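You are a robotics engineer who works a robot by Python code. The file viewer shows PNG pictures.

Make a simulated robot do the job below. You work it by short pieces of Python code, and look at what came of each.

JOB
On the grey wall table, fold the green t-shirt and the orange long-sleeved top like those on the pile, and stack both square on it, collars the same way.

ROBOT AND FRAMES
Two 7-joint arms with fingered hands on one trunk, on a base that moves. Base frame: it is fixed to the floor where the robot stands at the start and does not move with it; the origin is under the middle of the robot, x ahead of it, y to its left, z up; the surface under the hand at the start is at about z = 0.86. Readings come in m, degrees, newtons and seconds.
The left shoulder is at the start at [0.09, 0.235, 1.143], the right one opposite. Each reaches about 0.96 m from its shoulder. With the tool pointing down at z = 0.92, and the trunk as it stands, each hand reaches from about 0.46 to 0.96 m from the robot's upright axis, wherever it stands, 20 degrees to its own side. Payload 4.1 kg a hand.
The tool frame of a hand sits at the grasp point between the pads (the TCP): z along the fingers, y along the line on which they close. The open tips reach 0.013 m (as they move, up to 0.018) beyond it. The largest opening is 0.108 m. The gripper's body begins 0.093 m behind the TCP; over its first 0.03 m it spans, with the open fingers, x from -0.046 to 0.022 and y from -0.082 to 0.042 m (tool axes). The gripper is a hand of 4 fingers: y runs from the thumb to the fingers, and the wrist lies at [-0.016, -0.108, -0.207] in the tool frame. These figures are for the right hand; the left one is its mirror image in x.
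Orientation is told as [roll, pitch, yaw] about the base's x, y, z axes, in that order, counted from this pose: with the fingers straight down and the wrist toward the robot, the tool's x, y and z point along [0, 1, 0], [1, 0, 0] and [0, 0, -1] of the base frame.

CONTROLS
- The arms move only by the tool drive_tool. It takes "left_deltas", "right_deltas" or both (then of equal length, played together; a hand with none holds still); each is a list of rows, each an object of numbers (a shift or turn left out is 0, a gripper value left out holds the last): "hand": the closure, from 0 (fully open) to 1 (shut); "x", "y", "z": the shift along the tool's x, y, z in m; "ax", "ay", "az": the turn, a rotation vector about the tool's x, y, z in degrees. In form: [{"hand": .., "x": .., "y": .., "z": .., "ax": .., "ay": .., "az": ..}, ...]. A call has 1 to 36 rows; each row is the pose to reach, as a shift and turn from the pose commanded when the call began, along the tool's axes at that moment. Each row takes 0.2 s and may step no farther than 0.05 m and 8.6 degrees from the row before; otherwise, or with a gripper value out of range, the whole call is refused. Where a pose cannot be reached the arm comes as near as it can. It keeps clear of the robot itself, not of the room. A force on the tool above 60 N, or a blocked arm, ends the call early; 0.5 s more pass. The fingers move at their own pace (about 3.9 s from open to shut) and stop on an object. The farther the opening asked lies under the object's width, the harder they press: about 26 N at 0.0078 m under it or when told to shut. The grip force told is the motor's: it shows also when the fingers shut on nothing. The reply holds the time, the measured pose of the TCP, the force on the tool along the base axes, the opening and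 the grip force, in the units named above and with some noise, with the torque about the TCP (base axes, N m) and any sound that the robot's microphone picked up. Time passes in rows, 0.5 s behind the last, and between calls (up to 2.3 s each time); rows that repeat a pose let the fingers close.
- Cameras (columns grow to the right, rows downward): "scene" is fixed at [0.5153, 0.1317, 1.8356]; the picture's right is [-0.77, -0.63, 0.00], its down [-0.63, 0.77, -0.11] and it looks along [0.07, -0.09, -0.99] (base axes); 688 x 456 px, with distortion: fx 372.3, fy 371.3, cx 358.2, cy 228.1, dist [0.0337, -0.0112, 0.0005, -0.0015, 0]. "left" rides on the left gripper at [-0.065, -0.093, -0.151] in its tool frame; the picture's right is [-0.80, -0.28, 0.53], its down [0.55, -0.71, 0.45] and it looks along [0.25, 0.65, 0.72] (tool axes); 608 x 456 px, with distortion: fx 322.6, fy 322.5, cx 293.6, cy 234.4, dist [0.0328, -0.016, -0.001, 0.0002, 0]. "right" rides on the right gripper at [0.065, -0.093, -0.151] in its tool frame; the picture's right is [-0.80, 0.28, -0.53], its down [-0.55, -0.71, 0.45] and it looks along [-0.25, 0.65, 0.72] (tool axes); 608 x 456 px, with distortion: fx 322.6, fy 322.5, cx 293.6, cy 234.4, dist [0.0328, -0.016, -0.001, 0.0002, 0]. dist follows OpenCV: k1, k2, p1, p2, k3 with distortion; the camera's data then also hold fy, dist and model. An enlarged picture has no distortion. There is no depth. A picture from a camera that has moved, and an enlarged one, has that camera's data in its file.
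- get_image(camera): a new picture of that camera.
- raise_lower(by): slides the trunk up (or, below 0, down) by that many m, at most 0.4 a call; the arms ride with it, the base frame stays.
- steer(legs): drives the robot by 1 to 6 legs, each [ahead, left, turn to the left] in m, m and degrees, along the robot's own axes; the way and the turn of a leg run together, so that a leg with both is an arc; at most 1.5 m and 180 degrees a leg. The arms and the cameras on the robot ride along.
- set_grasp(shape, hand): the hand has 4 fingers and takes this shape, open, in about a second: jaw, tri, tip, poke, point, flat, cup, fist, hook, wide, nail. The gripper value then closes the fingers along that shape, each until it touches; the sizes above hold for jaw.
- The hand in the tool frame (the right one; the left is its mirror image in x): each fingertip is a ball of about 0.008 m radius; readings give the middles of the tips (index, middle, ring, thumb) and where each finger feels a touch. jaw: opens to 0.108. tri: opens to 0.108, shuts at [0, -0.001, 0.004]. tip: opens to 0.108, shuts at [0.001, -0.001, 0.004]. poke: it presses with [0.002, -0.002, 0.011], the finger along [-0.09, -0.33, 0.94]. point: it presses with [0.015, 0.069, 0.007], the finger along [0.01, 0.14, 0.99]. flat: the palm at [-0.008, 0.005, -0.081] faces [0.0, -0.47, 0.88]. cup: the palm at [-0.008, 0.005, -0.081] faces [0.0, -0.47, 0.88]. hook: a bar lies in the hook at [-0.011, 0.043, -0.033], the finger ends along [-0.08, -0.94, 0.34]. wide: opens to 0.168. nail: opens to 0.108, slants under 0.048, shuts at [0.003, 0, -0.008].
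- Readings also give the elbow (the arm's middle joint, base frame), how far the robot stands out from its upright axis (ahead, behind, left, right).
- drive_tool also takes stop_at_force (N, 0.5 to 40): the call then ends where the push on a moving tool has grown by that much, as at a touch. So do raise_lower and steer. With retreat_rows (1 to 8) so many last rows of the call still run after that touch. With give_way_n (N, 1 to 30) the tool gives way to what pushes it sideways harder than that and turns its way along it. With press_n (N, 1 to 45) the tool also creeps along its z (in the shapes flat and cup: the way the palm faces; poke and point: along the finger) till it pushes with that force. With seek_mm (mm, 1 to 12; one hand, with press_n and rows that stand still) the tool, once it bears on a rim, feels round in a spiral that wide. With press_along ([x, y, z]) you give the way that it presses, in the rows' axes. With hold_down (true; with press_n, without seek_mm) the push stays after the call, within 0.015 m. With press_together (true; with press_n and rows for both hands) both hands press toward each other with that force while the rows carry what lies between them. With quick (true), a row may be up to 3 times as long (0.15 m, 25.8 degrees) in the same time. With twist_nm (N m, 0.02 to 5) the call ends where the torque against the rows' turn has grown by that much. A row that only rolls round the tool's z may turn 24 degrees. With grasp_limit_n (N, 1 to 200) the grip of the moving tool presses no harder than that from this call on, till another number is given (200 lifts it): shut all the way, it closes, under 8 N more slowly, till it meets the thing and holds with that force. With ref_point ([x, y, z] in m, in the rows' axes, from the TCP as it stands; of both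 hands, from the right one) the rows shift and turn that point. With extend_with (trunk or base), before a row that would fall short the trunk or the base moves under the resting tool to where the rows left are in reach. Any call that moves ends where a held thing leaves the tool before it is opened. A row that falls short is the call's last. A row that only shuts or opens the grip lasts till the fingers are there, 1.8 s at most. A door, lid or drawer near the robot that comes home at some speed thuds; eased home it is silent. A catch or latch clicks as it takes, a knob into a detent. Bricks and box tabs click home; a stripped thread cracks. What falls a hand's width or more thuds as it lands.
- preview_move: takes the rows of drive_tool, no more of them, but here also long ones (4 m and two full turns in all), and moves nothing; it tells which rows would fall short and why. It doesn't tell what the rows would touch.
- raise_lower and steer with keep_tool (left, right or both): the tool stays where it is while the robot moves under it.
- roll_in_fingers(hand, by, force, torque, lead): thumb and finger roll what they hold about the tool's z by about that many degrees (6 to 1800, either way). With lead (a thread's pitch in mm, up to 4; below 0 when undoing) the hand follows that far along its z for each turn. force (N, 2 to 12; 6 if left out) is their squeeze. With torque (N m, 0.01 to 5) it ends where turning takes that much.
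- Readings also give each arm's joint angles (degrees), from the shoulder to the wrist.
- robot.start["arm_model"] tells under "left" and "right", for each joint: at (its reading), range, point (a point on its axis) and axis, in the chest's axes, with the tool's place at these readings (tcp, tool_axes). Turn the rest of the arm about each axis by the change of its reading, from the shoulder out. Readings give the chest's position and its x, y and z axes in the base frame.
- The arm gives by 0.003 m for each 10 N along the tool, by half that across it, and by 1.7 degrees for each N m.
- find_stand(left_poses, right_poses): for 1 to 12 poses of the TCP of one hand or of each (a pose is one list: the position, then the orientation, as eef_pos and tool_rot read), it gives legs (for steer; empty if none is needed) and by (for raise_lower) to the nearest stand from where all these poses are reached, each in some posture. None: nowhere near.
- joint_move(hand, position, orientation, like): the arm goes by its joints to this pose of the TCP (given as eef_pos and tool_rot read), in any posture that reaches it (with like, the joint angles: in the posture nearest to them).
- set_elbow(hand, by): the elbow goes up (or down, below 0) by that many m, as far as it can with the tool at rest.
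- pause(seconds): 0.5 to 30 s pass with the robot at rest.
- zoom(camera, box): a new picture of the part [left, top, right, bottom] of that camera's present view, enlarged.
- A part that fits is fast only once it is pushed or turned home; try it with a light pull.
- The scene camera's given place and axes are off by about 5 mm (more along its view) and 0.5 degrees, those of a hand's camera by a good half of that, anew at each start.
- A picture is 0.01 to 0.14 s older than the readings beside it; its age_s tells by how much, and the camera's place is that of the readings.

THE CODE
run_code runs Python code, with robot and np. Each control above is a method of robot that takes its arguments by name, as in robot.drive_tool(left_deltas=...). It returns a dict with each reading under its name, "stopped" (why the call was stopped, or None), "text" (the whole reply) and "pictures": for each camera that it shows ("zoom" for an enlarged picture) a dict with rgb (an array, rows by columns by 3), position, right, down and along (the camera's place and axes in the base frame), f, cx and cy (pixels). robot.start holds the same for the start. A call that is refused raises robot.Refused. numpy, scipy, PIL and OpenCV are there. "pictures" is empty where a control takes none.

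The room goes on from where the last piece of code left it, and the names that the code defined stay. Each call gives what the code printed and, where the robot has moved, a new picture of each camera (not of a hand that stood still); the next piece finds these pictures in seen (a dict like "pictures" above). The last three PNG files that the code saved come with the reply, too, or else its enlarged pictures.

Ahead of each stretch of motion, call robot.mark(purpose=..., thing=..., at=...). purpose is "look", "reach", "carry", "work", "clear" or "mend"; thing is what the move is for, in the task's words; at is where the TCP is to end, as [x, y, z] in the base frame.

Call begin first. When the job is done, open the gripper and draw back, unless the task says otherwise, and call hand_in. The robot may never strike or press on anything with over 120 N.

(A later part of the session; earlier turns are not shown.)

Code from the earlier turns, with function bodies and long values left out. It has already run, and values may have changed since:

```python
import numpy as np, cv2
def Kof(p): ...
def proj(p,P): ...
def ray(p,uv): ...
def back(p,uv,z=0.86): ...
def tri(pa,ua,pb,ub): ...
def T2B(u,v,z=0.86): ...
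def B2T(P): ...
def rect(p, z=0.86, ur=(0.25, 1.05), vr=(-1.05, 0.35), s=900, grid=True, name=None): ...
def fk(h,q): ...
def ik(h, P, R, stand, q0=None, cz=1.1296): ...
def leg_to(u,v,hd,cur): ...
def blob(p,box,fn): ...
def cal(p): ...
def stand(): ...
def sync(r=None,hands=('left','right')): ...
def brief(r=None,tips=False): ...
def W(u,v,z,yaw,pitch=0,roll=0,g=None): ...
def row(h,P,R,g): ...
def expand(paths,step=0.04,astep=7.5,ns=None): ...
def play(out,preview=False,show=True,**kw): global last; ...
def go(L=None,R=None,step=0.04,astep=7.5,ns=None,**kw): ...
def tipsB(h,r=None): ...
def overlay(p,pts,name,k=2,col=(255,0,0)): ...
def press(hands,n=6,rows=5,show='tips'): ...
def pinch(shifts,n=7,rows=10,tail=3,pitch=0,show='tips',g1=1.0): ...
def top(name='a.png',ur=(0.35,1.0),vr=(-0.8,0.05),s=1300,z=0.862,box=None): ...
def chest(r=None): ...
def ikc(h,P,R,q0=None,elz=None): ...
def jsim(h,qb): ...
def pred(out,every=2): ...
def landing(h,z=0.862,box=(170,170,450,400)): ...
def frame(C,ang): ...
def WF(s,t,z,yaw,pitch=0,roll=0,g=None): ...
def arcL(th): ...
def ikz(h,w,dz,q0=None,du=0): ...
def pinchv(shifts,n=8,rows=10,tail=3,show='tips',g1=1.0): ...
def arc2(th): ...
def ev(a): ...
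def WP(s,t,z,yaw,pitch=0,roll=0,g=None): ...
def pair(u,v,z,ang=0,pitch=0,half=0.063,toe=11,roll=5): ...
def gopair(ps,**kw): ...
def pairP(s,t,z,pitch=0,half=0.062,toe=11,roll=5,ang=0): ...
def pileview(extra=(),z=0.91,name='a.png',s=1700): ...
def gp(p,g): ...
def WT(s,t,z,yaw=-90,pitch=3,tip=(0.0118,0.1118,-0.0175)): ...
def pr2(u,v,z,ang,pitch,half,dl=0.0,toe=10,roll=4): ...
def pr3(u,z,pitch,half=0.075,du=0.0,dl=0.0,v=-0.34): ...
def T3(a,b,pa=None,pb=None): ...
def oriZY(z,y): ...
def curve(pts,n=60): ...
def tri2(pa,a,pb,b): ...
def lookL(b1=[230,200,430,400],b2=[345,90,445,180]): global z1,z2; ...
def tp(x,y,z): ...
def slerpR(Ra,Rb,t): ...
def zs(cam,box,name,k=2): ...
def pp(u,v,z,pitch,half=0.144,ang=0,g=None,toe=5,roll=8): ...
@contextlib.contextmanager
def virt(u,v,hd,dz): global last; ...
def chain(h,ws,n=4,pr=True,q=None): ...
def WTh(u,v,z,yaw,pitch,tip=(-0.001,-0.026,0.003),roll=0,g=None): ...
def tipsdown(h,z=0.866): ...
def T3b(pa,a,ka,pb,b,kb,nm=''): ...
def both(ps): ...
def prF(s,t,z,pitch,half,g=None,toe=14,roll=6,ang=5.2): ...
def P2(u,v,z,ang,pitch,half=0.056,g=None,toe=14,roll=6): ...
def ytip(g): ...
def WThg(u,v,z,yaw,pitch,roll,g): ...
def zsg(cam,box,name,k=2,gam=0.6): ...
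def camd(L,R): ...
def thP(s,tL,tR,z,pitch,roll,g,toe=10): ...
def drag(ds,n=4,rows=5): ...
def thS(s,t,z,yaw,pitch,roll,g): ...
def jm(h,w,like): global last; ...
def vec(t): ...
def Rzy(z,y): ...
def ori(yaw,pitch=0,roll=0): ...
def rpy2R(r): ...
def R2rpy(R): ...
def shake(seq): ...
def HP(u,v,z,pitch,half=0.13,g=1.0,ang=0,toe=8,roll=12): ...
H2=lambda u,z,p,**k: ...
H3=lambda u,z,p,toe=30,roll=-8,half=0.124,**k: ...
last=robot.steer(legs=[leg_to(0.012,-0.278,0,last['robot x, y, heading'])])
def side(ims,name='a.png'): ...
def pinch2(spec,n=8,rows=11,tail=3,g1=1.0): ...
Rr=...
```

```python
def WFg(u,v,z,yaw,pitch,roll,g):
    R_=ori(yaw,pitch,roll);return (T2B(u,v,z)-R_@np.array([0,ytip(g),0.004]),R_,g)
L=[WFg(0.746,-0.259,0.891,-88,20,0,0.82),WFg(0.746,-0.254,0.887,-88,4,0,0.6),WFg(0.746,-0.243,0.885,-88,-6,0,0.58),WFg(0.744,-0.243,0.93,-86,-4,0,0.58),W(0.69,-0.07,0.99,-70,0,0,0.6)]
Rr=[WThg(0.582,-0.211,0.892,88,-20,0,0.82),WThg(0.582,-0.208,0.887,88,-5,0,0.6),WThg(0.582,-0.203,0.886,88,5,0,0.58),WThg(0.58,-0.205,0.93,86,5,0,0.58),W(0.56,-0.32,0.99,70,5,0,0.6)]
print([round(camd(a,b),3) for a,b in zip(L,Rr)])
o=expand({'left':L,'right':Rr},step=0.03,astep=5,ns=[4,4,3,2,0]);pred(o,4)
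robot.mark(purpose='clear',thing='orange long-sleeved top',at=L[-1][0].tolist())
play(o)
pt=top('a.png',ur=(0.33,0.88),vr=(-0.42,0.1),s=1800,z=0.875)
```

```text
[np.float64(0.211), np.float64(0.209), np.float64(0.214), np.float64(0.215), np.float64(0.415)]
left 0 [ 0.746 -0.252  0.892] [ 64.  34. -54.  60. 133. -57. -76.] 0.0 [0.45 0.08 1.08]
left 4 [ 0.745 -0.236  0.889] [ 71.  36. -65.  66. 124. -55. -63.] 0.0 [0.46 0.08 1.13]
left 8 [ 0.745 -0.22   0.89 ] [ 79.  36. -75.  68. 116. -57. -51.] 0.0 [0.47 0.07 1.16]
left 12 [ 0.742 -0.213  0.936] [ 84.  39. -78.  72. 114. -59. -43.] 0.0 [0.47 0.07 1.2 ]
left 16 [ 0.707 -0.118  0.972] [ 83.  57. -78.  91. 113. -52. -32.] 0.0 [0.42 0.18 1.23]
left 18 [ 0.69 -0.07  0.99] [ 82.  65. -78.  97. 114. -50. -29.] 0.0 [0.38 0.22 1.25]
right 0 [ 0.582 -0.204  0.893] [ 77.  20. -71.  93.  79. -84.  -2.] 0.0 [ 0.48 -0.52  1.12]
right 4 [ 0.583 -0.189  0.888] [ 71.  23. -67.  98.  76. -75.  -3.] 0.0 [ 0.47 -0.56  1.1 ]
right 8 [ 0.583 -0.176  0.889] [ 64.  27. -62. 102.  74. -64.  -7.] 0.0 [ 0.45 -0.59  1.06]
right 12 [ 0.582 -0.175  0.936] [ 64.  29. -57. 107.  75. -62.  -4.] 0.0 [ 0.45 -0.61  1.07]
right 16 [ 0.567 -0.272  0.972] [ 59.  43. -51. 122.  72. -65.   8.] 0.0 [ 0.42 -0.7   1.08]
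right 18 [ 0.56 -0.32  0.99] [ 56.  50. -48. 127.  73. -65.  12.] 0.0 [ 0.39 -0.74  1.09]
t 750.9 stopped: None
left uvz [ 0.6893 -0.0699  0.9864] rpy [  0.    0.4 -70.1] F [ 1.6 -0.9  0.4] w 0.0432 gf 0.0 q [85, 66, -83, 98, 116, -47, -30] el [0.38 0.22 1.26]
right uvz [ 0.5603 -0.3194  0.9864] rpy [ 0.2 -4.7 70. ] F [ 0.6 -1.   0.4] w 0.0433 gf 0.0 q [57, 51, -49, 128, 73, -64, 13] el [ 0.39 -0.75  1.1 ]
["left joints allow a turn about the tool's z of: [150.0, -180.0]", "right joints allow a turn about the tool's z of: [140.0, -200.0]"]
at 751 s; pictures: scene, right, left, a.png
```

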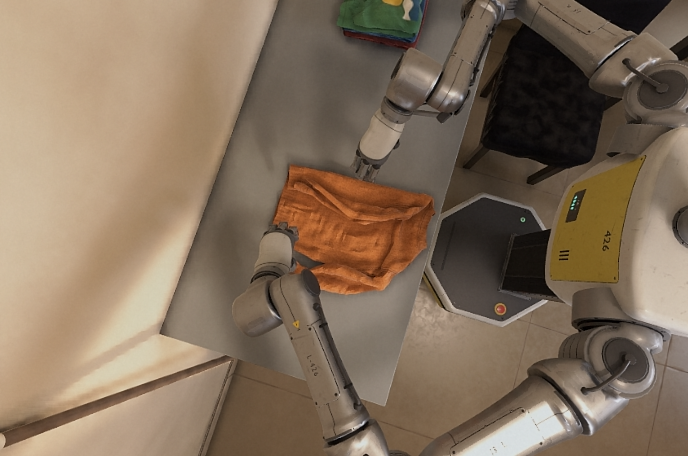

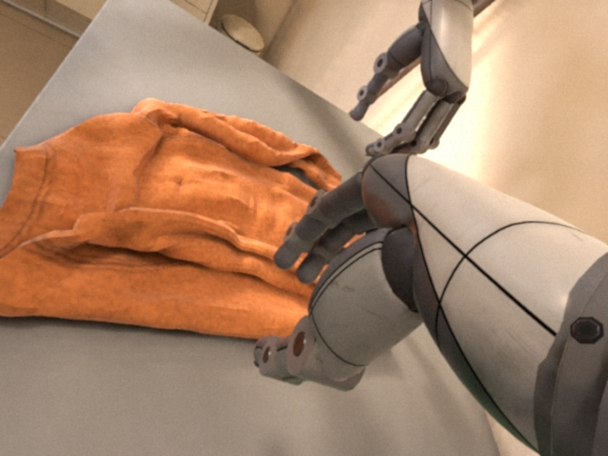

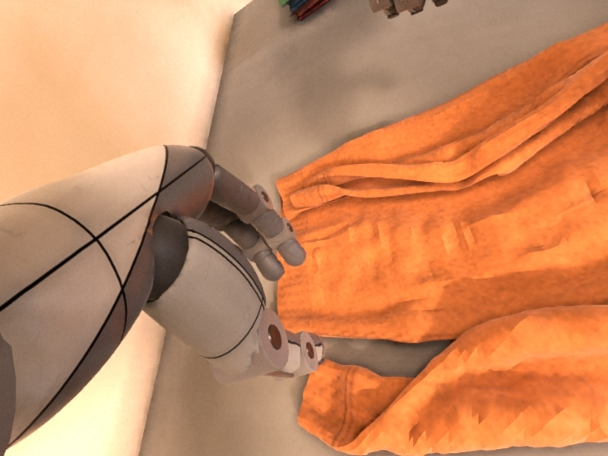

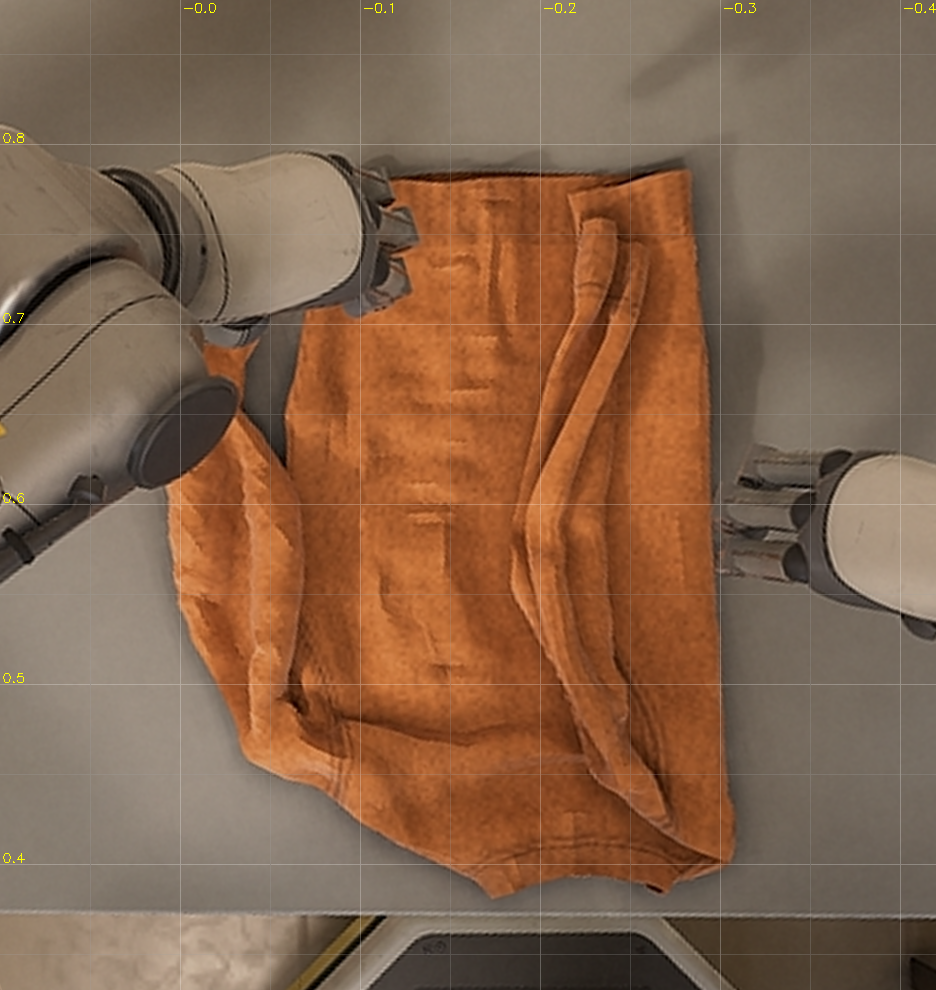

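```python
a_=rect(seen['left'],z=0.866,ur=(0.5,0.82),vr=(-0.2,0.04),s=2800);b_=rect(seen['right'],z=0.872,ur=(0.36,0.68),vr=(-0.2,0.04),s=2800);side([a_,b_])
Rw=[W(0.68,-0.2,0.98,68,2,0),W(0.757,-0.08,0.875,68,-3,0),W(0.757,-0.115,0.92,78,15,0),W(0.757,-0.15,0.89,85,35,0)]
Lw=[W(0.56,-0.05,0.98,-70,2,0),W(0.48,-0.05,0.875,-80,5,0),W(0.48,-0.12,0.94,-85,-15,0),W(0.48,-0.19,0.895,-88,-38,0)]
for st in ((0.0,-0.17,0,0),(0.0,-0.14,0,0)):
    print(st)
    with virt(*st):
        for h,ws,q in (('left',Lw,[60,55,-55,125,80,-62,0]),('right',Rw,[75,35,-60,85,85,-60,-10])):
            for w_ in ws:
                q,e,er,el=ikc(h,w_[0],w_[1],q,1.14);print(h,B2T(w_[0])[0].round(3),q.round(0),round(e,3),round(er,1),el.round(2))
```

```text
(0.0, -0.17, 0, 0)
left [ 0.56 -0.05  0.98] [ 59.  62. -52. 126.  83. -59.   4.] 0.0 0.0 [0.35 0.35 1.14]
left [ 0.48  -0.05   0.875] [ 56.  68. -73. 134.  72. -38.  -2.] 0.0 0.0 [0.32 0.38 1.14]
left [ 0.48 -0.12  0.94] [ 69.  48. -65. 131.  79. -73.  10.] 0.0 0.0 [0.42 0.27 1.14]
left [ 0.48  -0.19   0.895] [ 78.  25. -77. 113.  80. -89.  14.] 0.0 0.0 [0.47 0.11 1.14]
right [ 0.68 -0.2   0.98] [ 70.  44. -58. 100.  83. -59.  -2.] 0.0 0.0 [ 0.43 -0.58  1.14]
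right [ 0.757 -0.08   0.875] [ 80.  19. -75.  60.  92. -50. -15.] 0.0 0.0 [ 0.48 -0.4   1.14]
right [ 0.757 -0.115  0.92 ] [ 76.  30. -68.  68. 111. -44. -40.] 0.0 0.0 [ 0.47 -0.48  1.14]
right [ 0.757 -0.15   0.89 ] [ 75.  30. -76.  47. 163. -52. -91.] 0.0 0.0 [ 0.47 -0.48  1.13]
(0.0, -0.14, 0, 0)
left [ 0.56 -0.05  0.98] [ 62.  59. -56. 126.  79. -58.   8.] 0.0 0.0 [0.37 0.36 1.14]
left [ 0.48  -0.05   0.875] [ 60.  64. -78. 134.  66. -37.   6.] 0.0 0.0 [0.34 0.39 1.14]
left [ 0.48 -0.12  0.94] [ 71.  44. -67. 129.  78. -73.  12.] 0.0 0.0 [0.43 0.27 1.14]
left [ 0.48  -0.19   0.895] [ 80.  21. -77. 109.  80. -89.  15.] 0.0 0.0 [0.48 0.11 1.14]
right [ 0.68 -0.2   0.98] [ 68.  47. -57. 101.  85. -60.  -4.] 0.0 0.0 [ 0.42 -0.57  1.14]
right [ 0.757 -0.08   0.875] [ 79.  23. -75.  64.  92. -50. -15.] 0.0 0.0 [ 0.48 -0.4   1.14]
right [ 0.757 -0.115  0.92 ] [ 75.  33. -67.  70. 112. -45. -42.] 0.0 0.0 [ 0.46 -0.47  1.14]
right [ 0.757 -0.15   0.89 ] [ 74.  33. -76.  48. 163. -54. -92.] 0.0 0.0 [ 0.46 -0.47  1.13]
at 751 s; pictures: a.png
```

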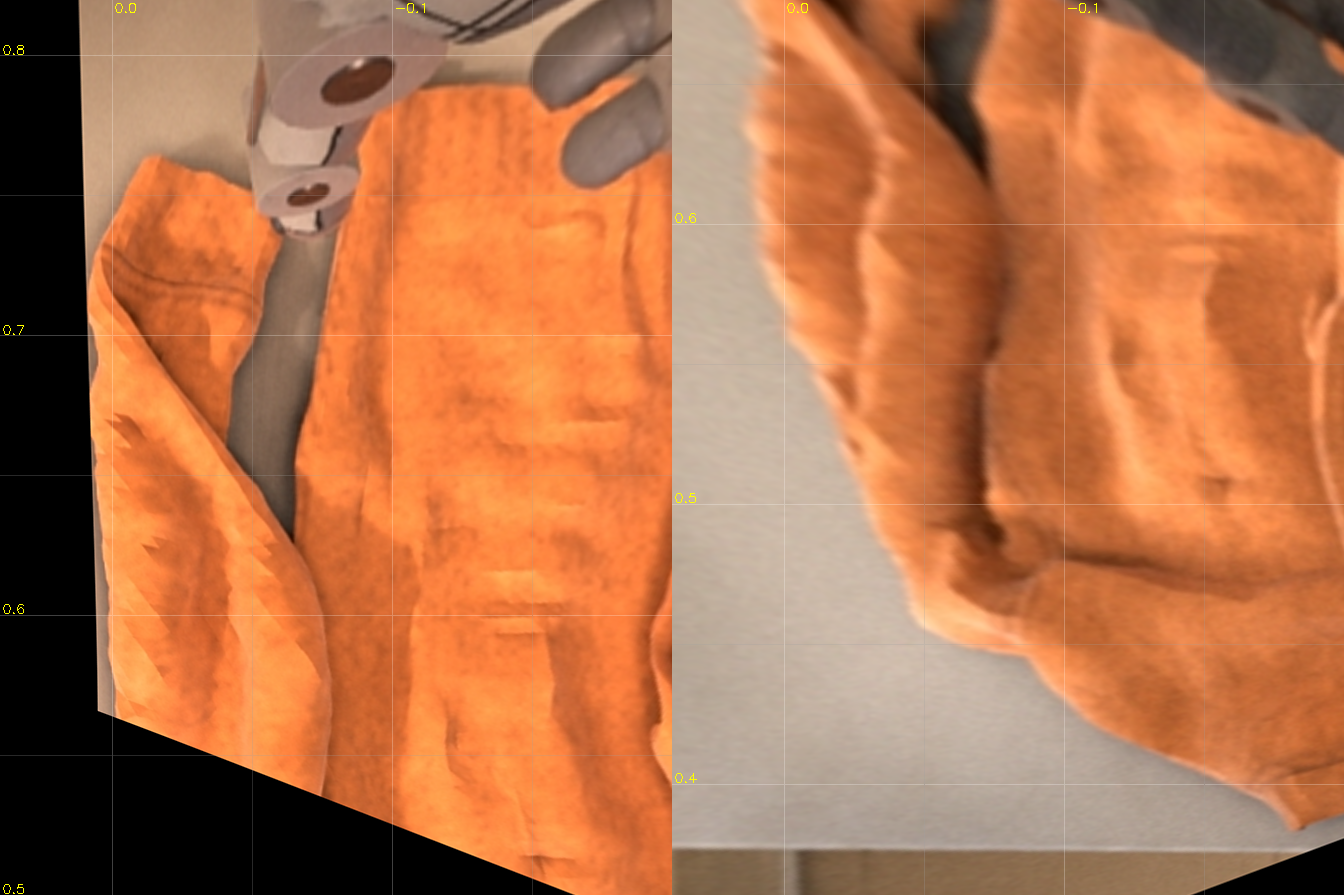

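```python
robot.mark(purpose='reach',thing='orange long-sleeved top',at=T2B(0.765,-0.1,0.9).tolist())
last=robot.steer(legs=[leg_to(0.0,-0.165,0,last['robot x, y, heading'])]);sync();print(stand())
L=[W(0.56,0.02,0.98,-72,2,0,0.66),W(0.485,-0.035,0.95,-76,5,0,0.7)]
Rr=[W(0.68,-0.17,0.98,70,0,0,0.68),W(0.762,-0.10,0.94,72,-3,0,0.72)]
o=expand({'left':L,'right':Rr},step=0.03,astep=6);pred(o,3);play(o)
a_=rect(seen['right'],z=0.866,ur=(0.62,0.84),vr=(-0.2,0.04),s=3000)
pl=robot.get_image(camera='left')['pictures']['left'];prr=robot.get_image(camera='right')['pictures']['right']
side([rect(prr,z=0.865,ur=(0.62,0.84),vr=(-0.2,0.02),s=3000),rect(pl,z=0.875,ur=(0.38,0.60),vr=(-0.18,0.04),s=3000)])
```

```text
(np.float64(0.005383763271272657), np.float64(-0.1601343657465158), np.float64(0.10000000000000142))
left 0 [0.657 0.043 0.985] [ 85.  68. -84. 103. 114. -45. -27.] 0.0 [0.36 0.34 1.27]
left 3 [0.584 0.026 0.981] [ 85.  75. -86. 120. 106. -38. -16.] 0.0 [0.33 0.37 1.27]
left 6 [ 0.523 -0.008  0.965] [ 82.  76. -88. 132.  91. -33.  -3.] 0.0 [0.32 0.38 1.26]
left 8 [ 0.485 -0.035  0.95 ] [ 77.  75. -87. 138.  78. -31.   7.] 0.0 [0.32 0.38 1.24]
right 0 [ 0.578 -0.194  0.986] [ 60.  48. -50. 122.  74. -64.  10.] 0.0 [ 0.4  -0.61  1.1 ]
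right 3 [ 0.654 -0.176  0.981] [ 66.  41. -52. 104.  79. -66.   0.] 0.0 [ 0.43 -0.56  1.11]
right 6 [ 0.721 -0.135  0.96 ] [ 72.  30. -55.  82.  81. -66. -10.] 0.0 [ 0.46 -0.48  1.12]
right 8 [ 0.762 -0.1    0.94 ] [ 77.  20. -56.  62.  83. -66. -21.] 0.0 [ 0.47 -0.4   1.13]
t 755.6 stopped: None
left uvz [ 0.4863 -0.0359  0.9494] rpy [  0.2  -4.9 -76.1] F [-0.9 -1.1 -0.6] w 0.0342 gf 0.1 q [81, 76, -92, 139, 76, -29, 9] el [0.32 0.38 1.26]
right uvz [ 0.7632 -0.101   0.939 ] rpy [ 0.1  2.8 71.7] F [-1.2  0.6  1.1] w 0.0306 gf 0.0 q [76, 20, -56, 64, 83, -66, -19] el [ 0.47 -0.41  1.13]
["left joints allow a turn about the tool's z of: [0.0, -30.0]", "right joints allow a turn about the tool's z of: [130.0, -20.0]"]
at 756 s; pictures: scene, right, left, a.png
```

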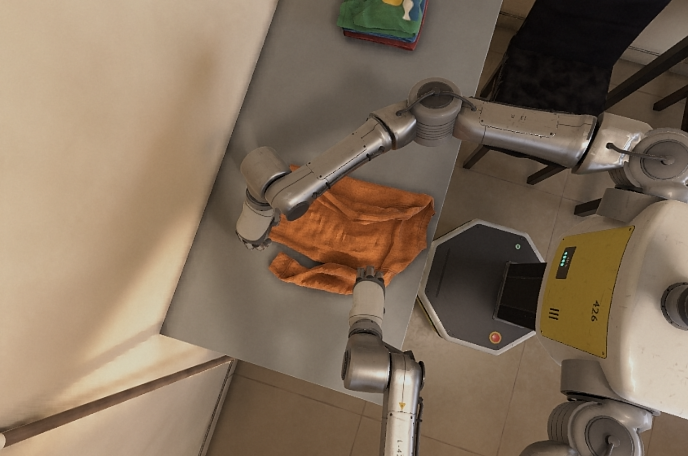

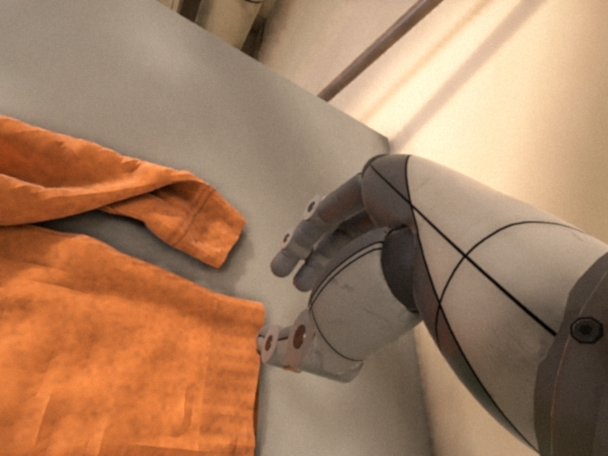

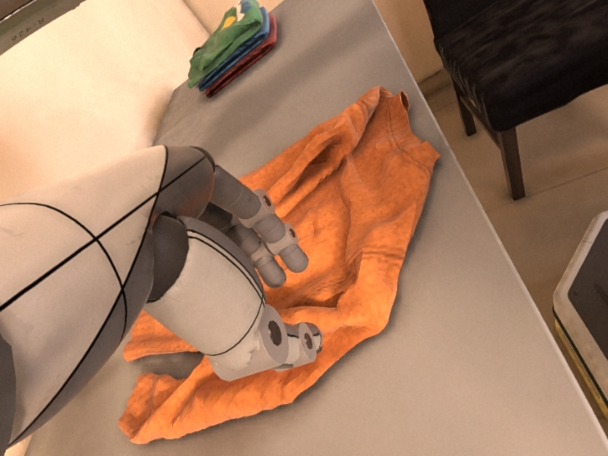

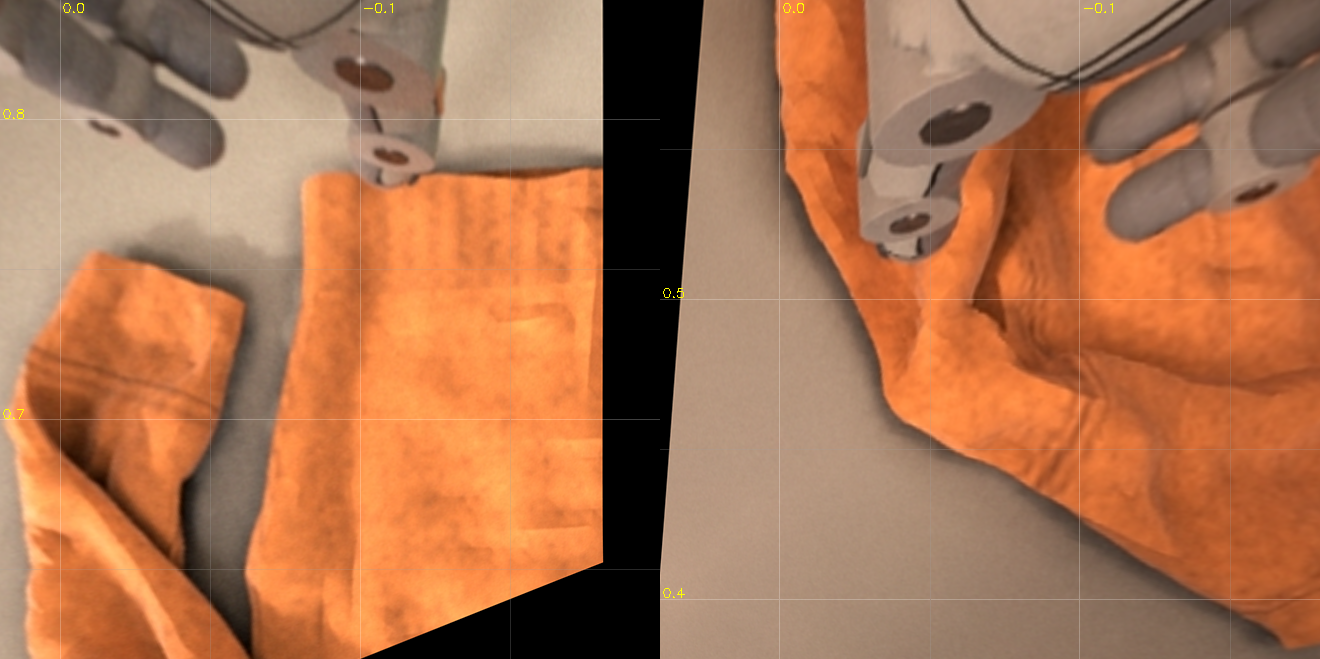

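```python
L=[W(0.474,-0.046,0.915,-79,5,0,0.72),W(0.472,-0.047,0.882,-80,5,0,0.72)]
Rr=[W(0.7615,-0.091,0.905,79,-3,0,0.74),W(0.7615,-0.090,0.879,80,-3,0,0.74)]
o=expand({'left':L,'right':Rr},step=0.015,astep=6);pred(o,3);play(o,show=False)
press(('left','right'),7,6,show='tips')
za=zs('left',[200,180,450,420],'a.png',1.2);zb=zs('right',[150,180,400,420],'b.png',1.2)
```

```text
left 0 [ 0.481 -0.039  0.938] [ 79.  74. -92. 138.  75. -28.   8.] 0.0 [0.33 0.38 1.25]
left 3 [ 0.473 -0.046  0.904] [ 75.  72. -93. 137.  69. -27.   8.] 0.0 [0.34 0.37 1.22]
left 5 [ 0.472 -0.047  0.882] [ 72.  70. -94. 136.  66. -26.   8.] 0.0 [0.34 0.37 1.2 ]
right 0 [ 0.762 -0.097  0.928] [ 76.  18. -56.  60.  85. -66. -25.] 0.0 [ 0.47 -0.4   1.12]
right 3 [ 0.761 -0.091  0.896] [ 76.  15. -56.  53.  87. -66. -34.] 0.0 [ 0.47 -0.38  1.11]
right 5 [ 0.761 -0.09   0.879] [ 75.  14. -56.  51.  87. -65. -37.] 0.0 [ 0.47 -0.37  1.11]
t 759.3 stopped: None
left uvz [ 0.4723 -0.0486  0.8761] rpy [ -0.2  -5.  -79.9] F [ 0.3 -0.6  1.4] w 0.032 gf 0.1 q [71, 70, -93, 136, 64, -27, 9] el [0.34 0.37 1.2 ]
   tips [[-0.0084, 0.0224, 0.0037], [0.0097, 0.0228, 0.0038], [0.0271, 0.0242, -0.0008], [0.0018, -0.0235, 0.0035]] {}
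right uvz [ 0.7625 -0.0906  0.874 ] rpy [ 0.1  2.6 79.8] F [0.1 0.1 6.6] w 0.027 gf 0.1 q [74, 14, -55, 53, 86, -65, -36] el [ 0.47 -0.38  1.1 ]
   tips [[0.0084, 0.0213, 0.0044], [-0.0099, 0.0221, 0.0032], [-0.0267, 0.0231, 0.0003], [-0.0013, -0.0229, 0.0031]] {'right_touch': [[0.0119, 0.0225, 0.0133], None, None, None]}
["left joints allow a turn about the tool's z of: [10.0, -50.0]", "right joints allow a turn about the tool's z of: [130.0, -10.0]"]
at 759 s; pictures: scene, right, left, a.png, b.png
```

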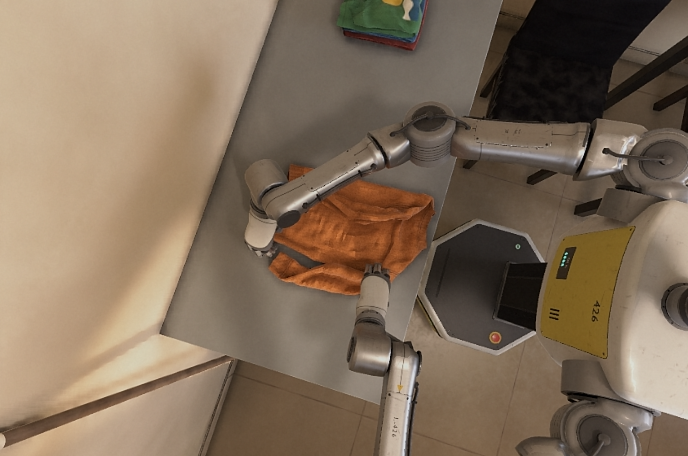

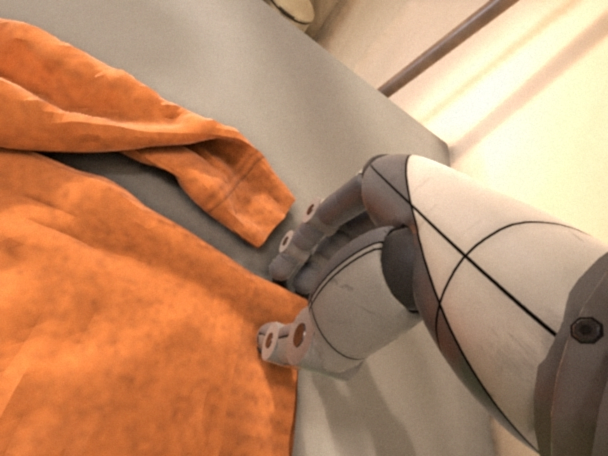

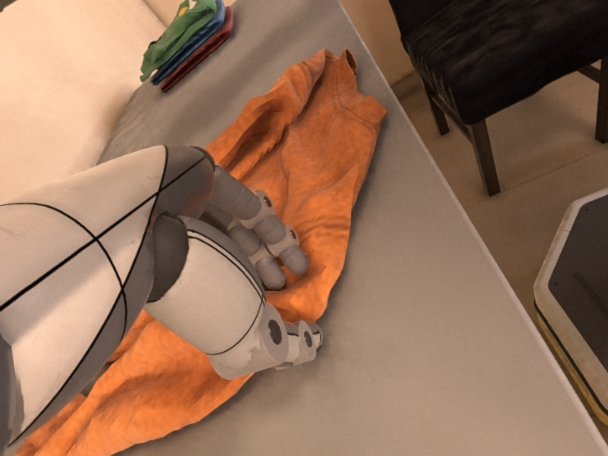

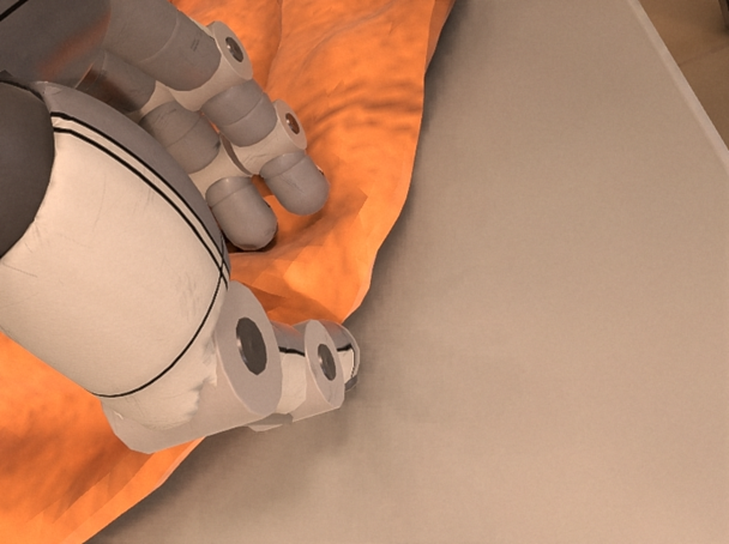

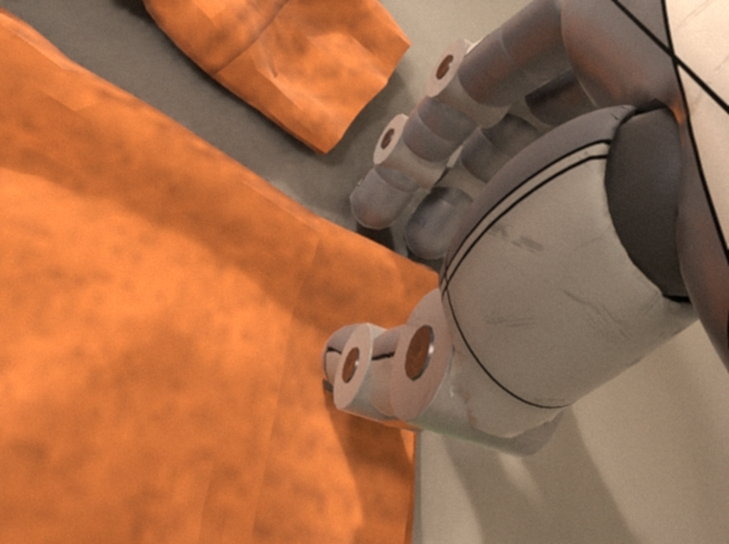

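```python
press(('left','right'),8,3,show=False)
pinch2({'left':(0.012,0),'right':(-0.013,0)},rows=10)
za=zs('left',[200,180,450,420],'a.png',1.2);zb=zs('right',[150,180,400,420],'b.png',1.2)
```

```text
t 764.0 stopped: None
left uvz [ 0.4739 -0.0612  0.872 ] rpy [ -0.3  -5.3 -80. ] F [-0.2  4.1  9. ] w 0.0067 gf 26.1 q [70, 68, -92, 135, 62, -28, 10] el [0.35 0.36 1.19]
   tips [[-0.0078, 0.0117, 0.0034], [0.0102, 0.0086, 0.003], [0.028, 0.0067, 0.0004], [-0.0021, -0.0028, 0.0001]] {}
right uvz [ 0.7602 -0.1031  0.8731] rpy [ 0.   2.5 79.7] F [2.2 2.2 8.7] w 0.0053 gf 25.9 q [73, 16, -55, 56, 86, -65, -35] el [ 0.47 -0.39  1.1 ]
   tips [[0.0115, 0.0106, 0.0036], [-0.0085, 0.0083, 0.0034], [-0.0284, 0.0061, 0.0001], [0.0029, 0.0006, -0.0012]] {'right_touch': [[0.0068, 0.013, 0.0128], None, None, None]}
["left joints allow a turn about the tool's z of: [10.0, -100.0]", "right joints allow a turn about the tool's z of: [140.0, -10.0]"]
at 764 s; pictures: scene, right, left, a.png, b.png
```

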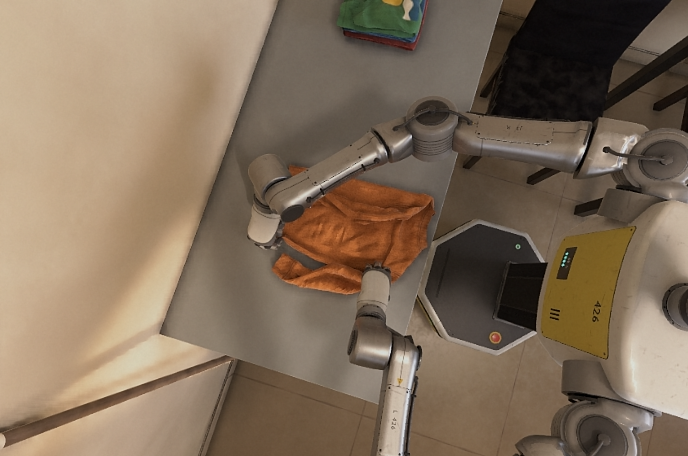

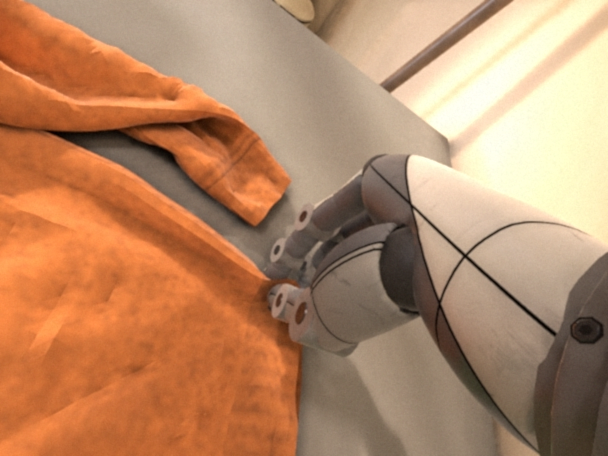

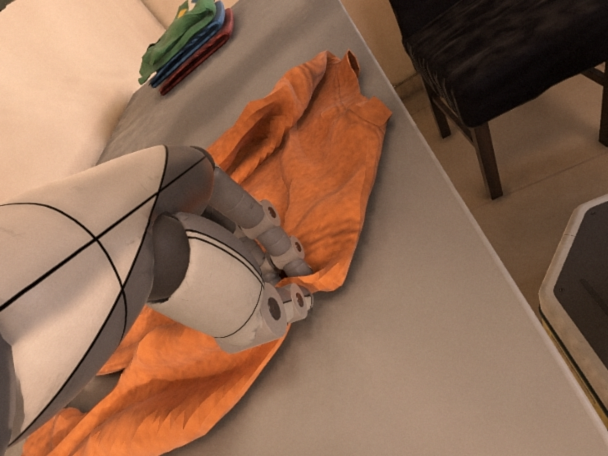

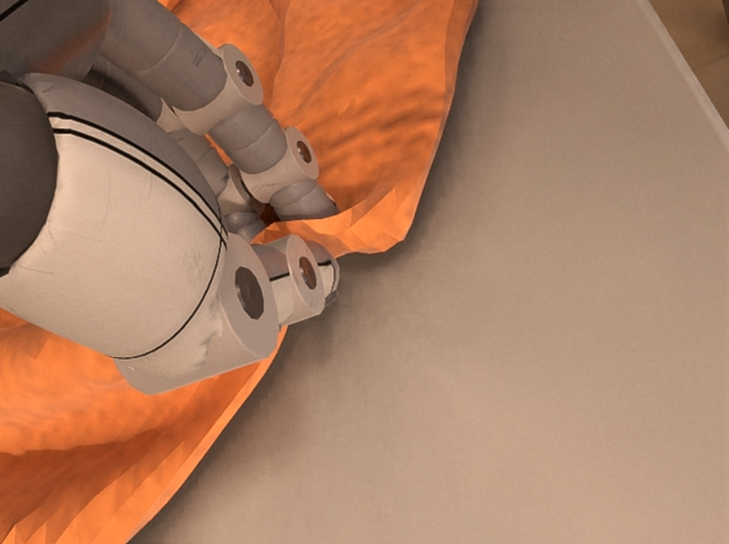

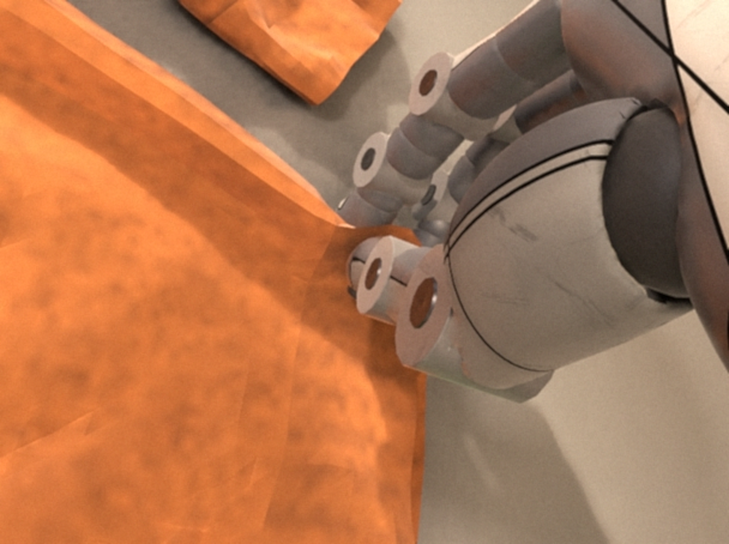

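```python
L=[W(0.474,-0.068,0.905,-82,0,0,1),W(0.473,-0.11,0.942,-85,-13,0,1),W(0.472,-0.165,0.936,-88,-27,0,1),W(0.471,-0.204,0.899,-88,-36,0,1)]
Rr=[W(0.760,-0.101,0.888,82,2,0,1),W(0.760,-0.114,0.903,86,12,0,1),W(0.760,-0.135,0.902,90,22,0,1),W(0.759,-0.15,0.888,92,29,0,1)]
o=expand({'left':L,'right':Rr},step=0.013,astep=5);pred(o,4);r=play(o,preview=True)
if 'every row is in reach' in r['text']:
    robot.mark(purpose='work',thing='orange long-sleeved top',at=L[-1][0].tolist());play(o,show='tips')
    pt=top('a.png',ur=(0.33,0.88),vr=(-0.42,0.1),s=1800,z=0.875)
```

```text
left 0 [ 0.474 -0.063  0.883] [ 73.  67. -93. 135.  66. -29.   9.] 0.0 [0.35 0.36 1.2 ]
left 4 [ 0.474 -0.085  0.92 ] [ 83.  62. -92. 135.  75. -40.  11.] 0.0 [0.39 0.32 1.24]
left 8 [ 0.473 -0.121  0.941] [ 92.  51. -92. 131.  83. -50.  14.] 0.0 [0.43 0.25 1.27]
left 12 [ 0.472 -0.165  0.936] [ 98.  38. -93. 123.  89. -59.  16.] 0.0 [0.46 0.16 1.28]
left 16 [ 0.471 -0.196  0.906] [ 99.  28. -96. 115.  91. -64.  17.] 0.0 [0.47 0.1  1.27]
left 17 [ 0.471 -0.204  0.899] [ 99.  25. -96. 113.  91. -65.  17.] 0.0 [0.47 0.08 1.27]
right 0 [ 0.76  -0.102  0.878] [ 73.  16. -54.  54.  87. -65. -38.] 0.0 [ 0.47 -0.39  1.1 ]
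right 4 [ 0.76  -0.106  0.894] [ 71.  18. -49.  56.  91. -65. -44.] 0.0 [ 0.46 -0.41  1.09]
right 8 [ 0.76  -0.118  0.903] [ 68.  20. -44.  56.  97. -66. -53.] 0.0 [ 0.46 -0.43  1.08]
right 12 [ 0.76  -0.135  0.902] [ 66.  20. -37.  51. 104. -69. -64.] 0.0 [ 0.45 -0.43  1.07]
right 16 [ 0.759 -0.147  0.891] [ 65.  19. -33.  45. 108. -72. -73.] 0.0 [ 0.45 -0.43  1.06]
right 17 [ 0.759 -0.15   0.888] [ 65.  19. -32.  43. 109. -73. -75.] 0.0 [ 0.45 -0.43  1.06]
18 rows; every row is in reach
left fingertips at the last pose, as now bent (base frame): [[0.51, -0.019, 0.884], [0.526, -0.01, 0.886], [0.541, -0.003, 0.89], [0.511, -0.007, 0.896]]
right fingertips at the last pose, as now bent (base frame): [[0.745, 0.155, 0.885], [0.764, 0.161, 0.885], [0.783, 0.166, 0.887], [0.757, 0.148, 0.885]]
t 768.9 stopped: None
left uvz [ 0.4723 -0.2039  0.8937] rpy [  0.3  36.3 -87.7] F [ 0.3 -2.8  0. ] w 0.0 gf 26.4 q [98, 25, -96, 114, 90, -65, 19] el [0.48 0.08 1.26]
   tips [[-0.0138, 0.0087, 0.0039], [0.0112, 0.0078, 0.0044], [0.0269, 0.0027, 0.0], [-0.0017, -0.0023, 0.0013]] {}
right uvz [ 0.7589 -0.1518  0.8834] rpy [  0.5 -28.5  92.1] F [ 0.8 -2.4 -1. ] w 0.0048 gf 26.1 q [64, 19, -32, 46, 108, -73, -74] el [ 0.45 -0.44  1.06]
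   tips [[0.009, 0.012, 0.004], [-0.0085, 0.0083, 0.0034], [-0.0276, 0.0052, 0.0001], [0.0029, 0.0006, -0.0012]] {}
["left joints allow a turn about the tool's z of: [70.0, -100.0]", "right joints allow a turn about the tool's z of: [140.0, -10.0]"]
at 769 s; pictures: scene, right, left, a.png
```

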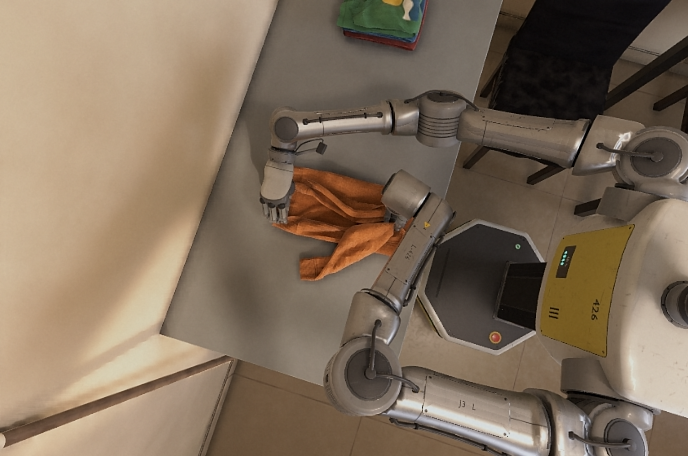

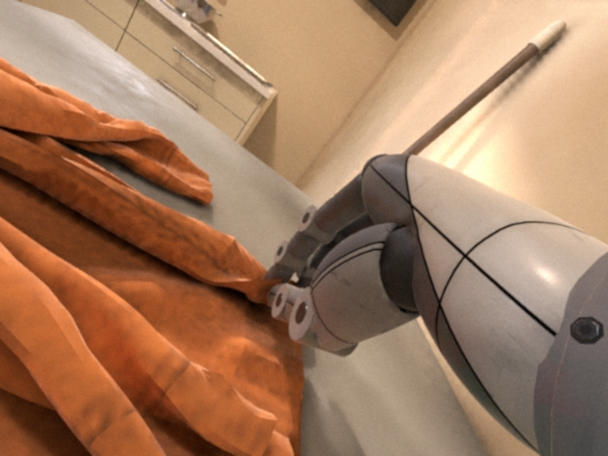

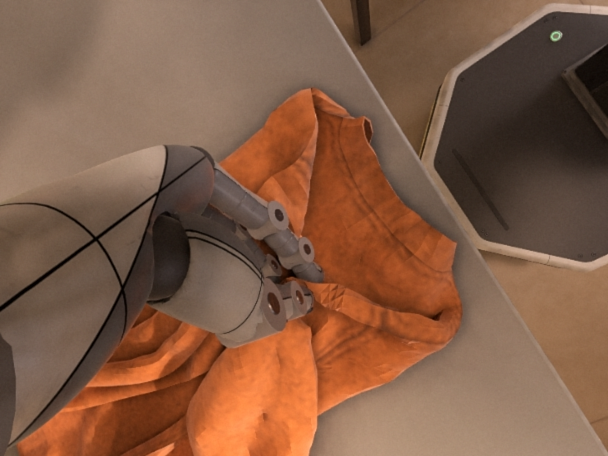

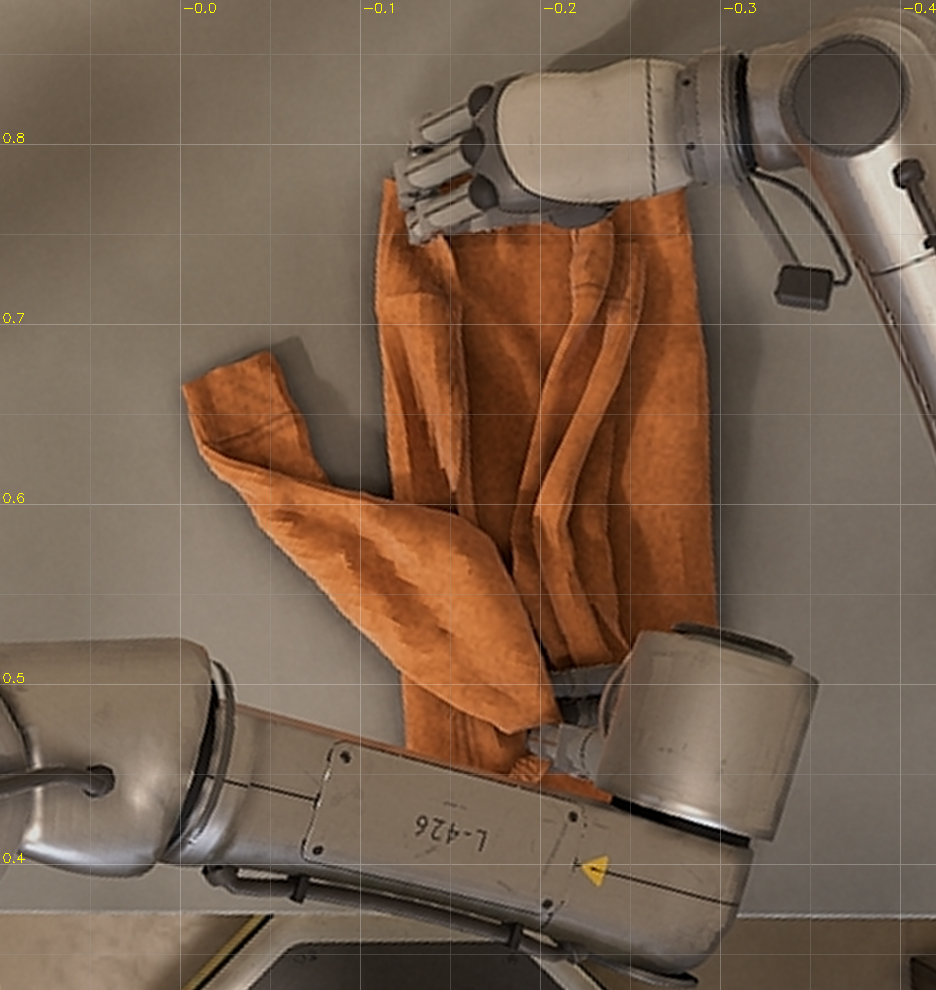

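```python
L=[WThg(0.471,-0.201,0.894,-88,-22,0,0.84),WThg(0.471,-0.202,0.889,-88,-4,0,0.68),WThg(0.471,-0.205,0.888,-88,8,0,0.66),WThg(0.475,-0.202,0.935,-86,8,0,0.66),W(0.57,-0.09,0.975,-75,4,0,0.7),W(0.645,-0.02,0.935,-68,4,0,0.74)]
o=expand({'left':L},step=0.03,astep=5,ns=[3,4,3,2,0,0]);pred(o,4)
robot.mark(purpose='reach',thing='orange long-sleeved top',at=L[-1][0].tolist())
play(o)
pt=top('a.png',ur=(0.33,0.88),vr=(-0.42,0.1),s=1600,z=0.875)
pl=robot.get_image(camera='left')['pictures']['left'];rect(pl,z=0.865,ur=(0.54,0.74),vr=(-0.14,0.06),s=3500,name='b.png');
```

```text
left 0 [ 0.471 -0.209  0.896] [ 97.  28. -96. 116.  88. -61.  19.] 0.0 [0.48 0.1  1.26]
left 4 [ 0.472 -0.223  0.89 ] [ 87.  36. -92. 122.  74. -49.  20.] 0.0 [0.47 0.17 1.21]
left 8 [ 0.472 -0.23   0.893] [ 77.  43. -88. 126.  62. -37.  19.] 0.0 [0.45 0.23 1.16]
left 12 [ 0.492 -0.205  0.947] [ 79.  50. -84. 129.  68. -35.  19.] 0.0 [0.43 0.26 1.2 ]
left 16 [ 0.554 -0.113  0.969] [ 81.  61. -82. 125.  84. -37.   6.] 0.0 [0.39 0.32 1.23]
left 20 [ 0.626 -0.037  0.945] [ 77.  64. -81. 113.  94. -37.  -7.] 0.0 [0.38 0.33 1.22]
left 21 [ 0.645 -0.02   0.935] [ 76.  63. -80. 109.  96. -37. -11.] 0.0 [0.38 0.34 1.21]
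t 774.7 stopped: None
left uvz [ 0.6459 -0.0203  0.9324] rpy [  0.5  -3.8 -68.1] F [-1.1  1.4  0.1] w 0.0278 gf 0.0 q [81, 64, -88, 111, 97, -32, -10] el [0.38 0.33 1.24]
right uvz [ 0.7591 -0.1504  0.884 ] rpy [ -0.  -28.6  92.4] F [ 1.3 -1.9 -0.4] w 0.0047 gf 26.0 q [64, 20, -32, 47, 108, -73, -74] el [ 0.45 -0.44  1.06]
["left joints allow a turn about the tool's z of: [170.0, 0.0]"]
at 775 s; pictures: scene, left, a.png, b.png
```

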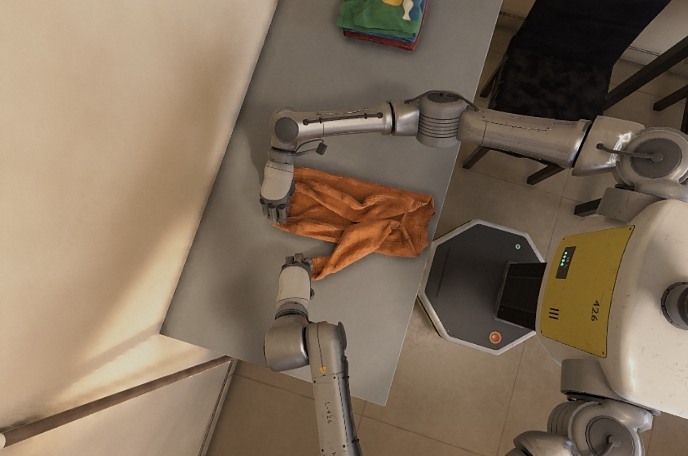

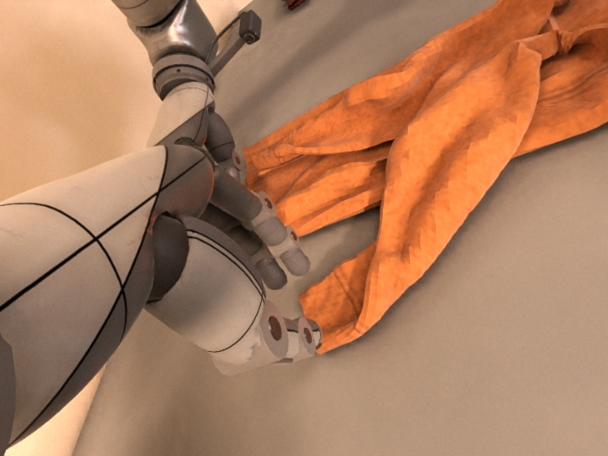

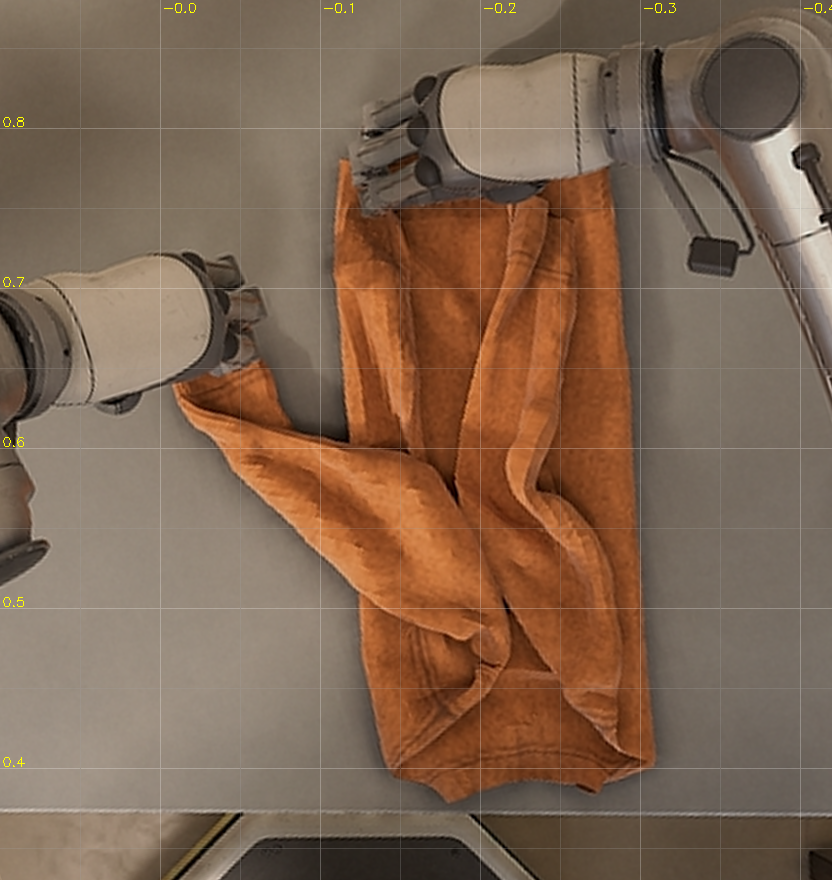

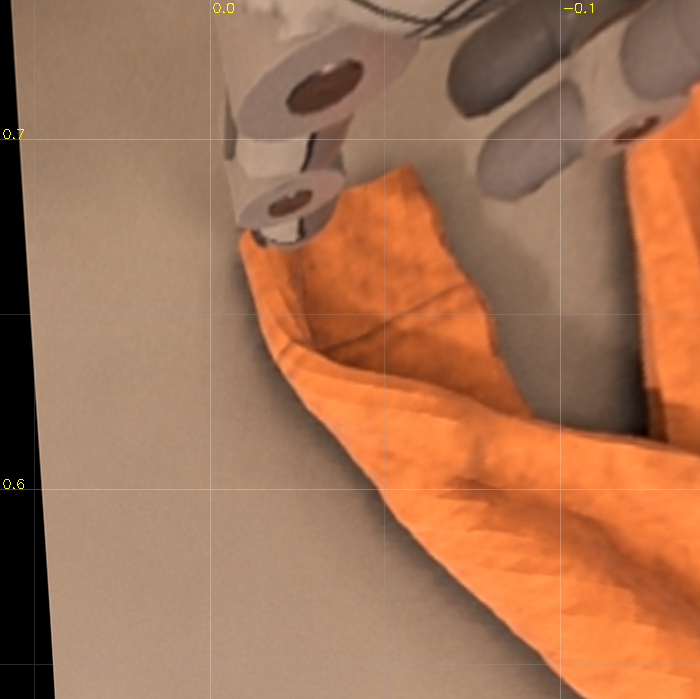

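```python
go(L=[W(0.655,-0.021,0.90,-70,4,0,0.74),W(0.656,-0.021,0.879,-70,4,0,0.74)],step=0.015,show=False)
press(('left',),7,6,show=False)
pinch2({'left':(0.008,0)},n=7,rows=9)
za=zs('left',[200,180,450,420],'a.png',1.2)
```

```text
t 785.5 stopped: None
left uvz [ 0.6599 -0.0301  0.8722] rpy [  0.2  -4.2 -70.1] F [-3.7  1.5  7.8] w 0.0051 gf 25.8 q [76, 58, -88, 103, 98, -30, -17] el [0.4  0.31 1.2 ]
   tips [[-0.0022, 0.0117, 0.0036], [0.0108, 0.0058, 0.0016], [0.0277, 0.0064, 0.0], [-0.0019, -0.0036, 0.0011]] {}
right uvz [ 0.7587 -0.1508  0.8842] rpy [ -0.  -28.6  92.4] F [ 1.2 -1.7  0.2] w 0.0047 gf 26.2 q [64, 19, -32, 46, 108, -73, -74] el [ 0.45 -0.44  1.06]
   tips [[0.009, 0.012, 0.004], [-0.0085, 0.0083, 0.0034], [-0.0276, 0.0052, 0.0001], [0.0029, 0.0006, -0.0012]] {}
["left joints allow a turn about the tool's z of: [160.0, 0.0]"]
at 786 s; pictures: scene, left, a.png
```

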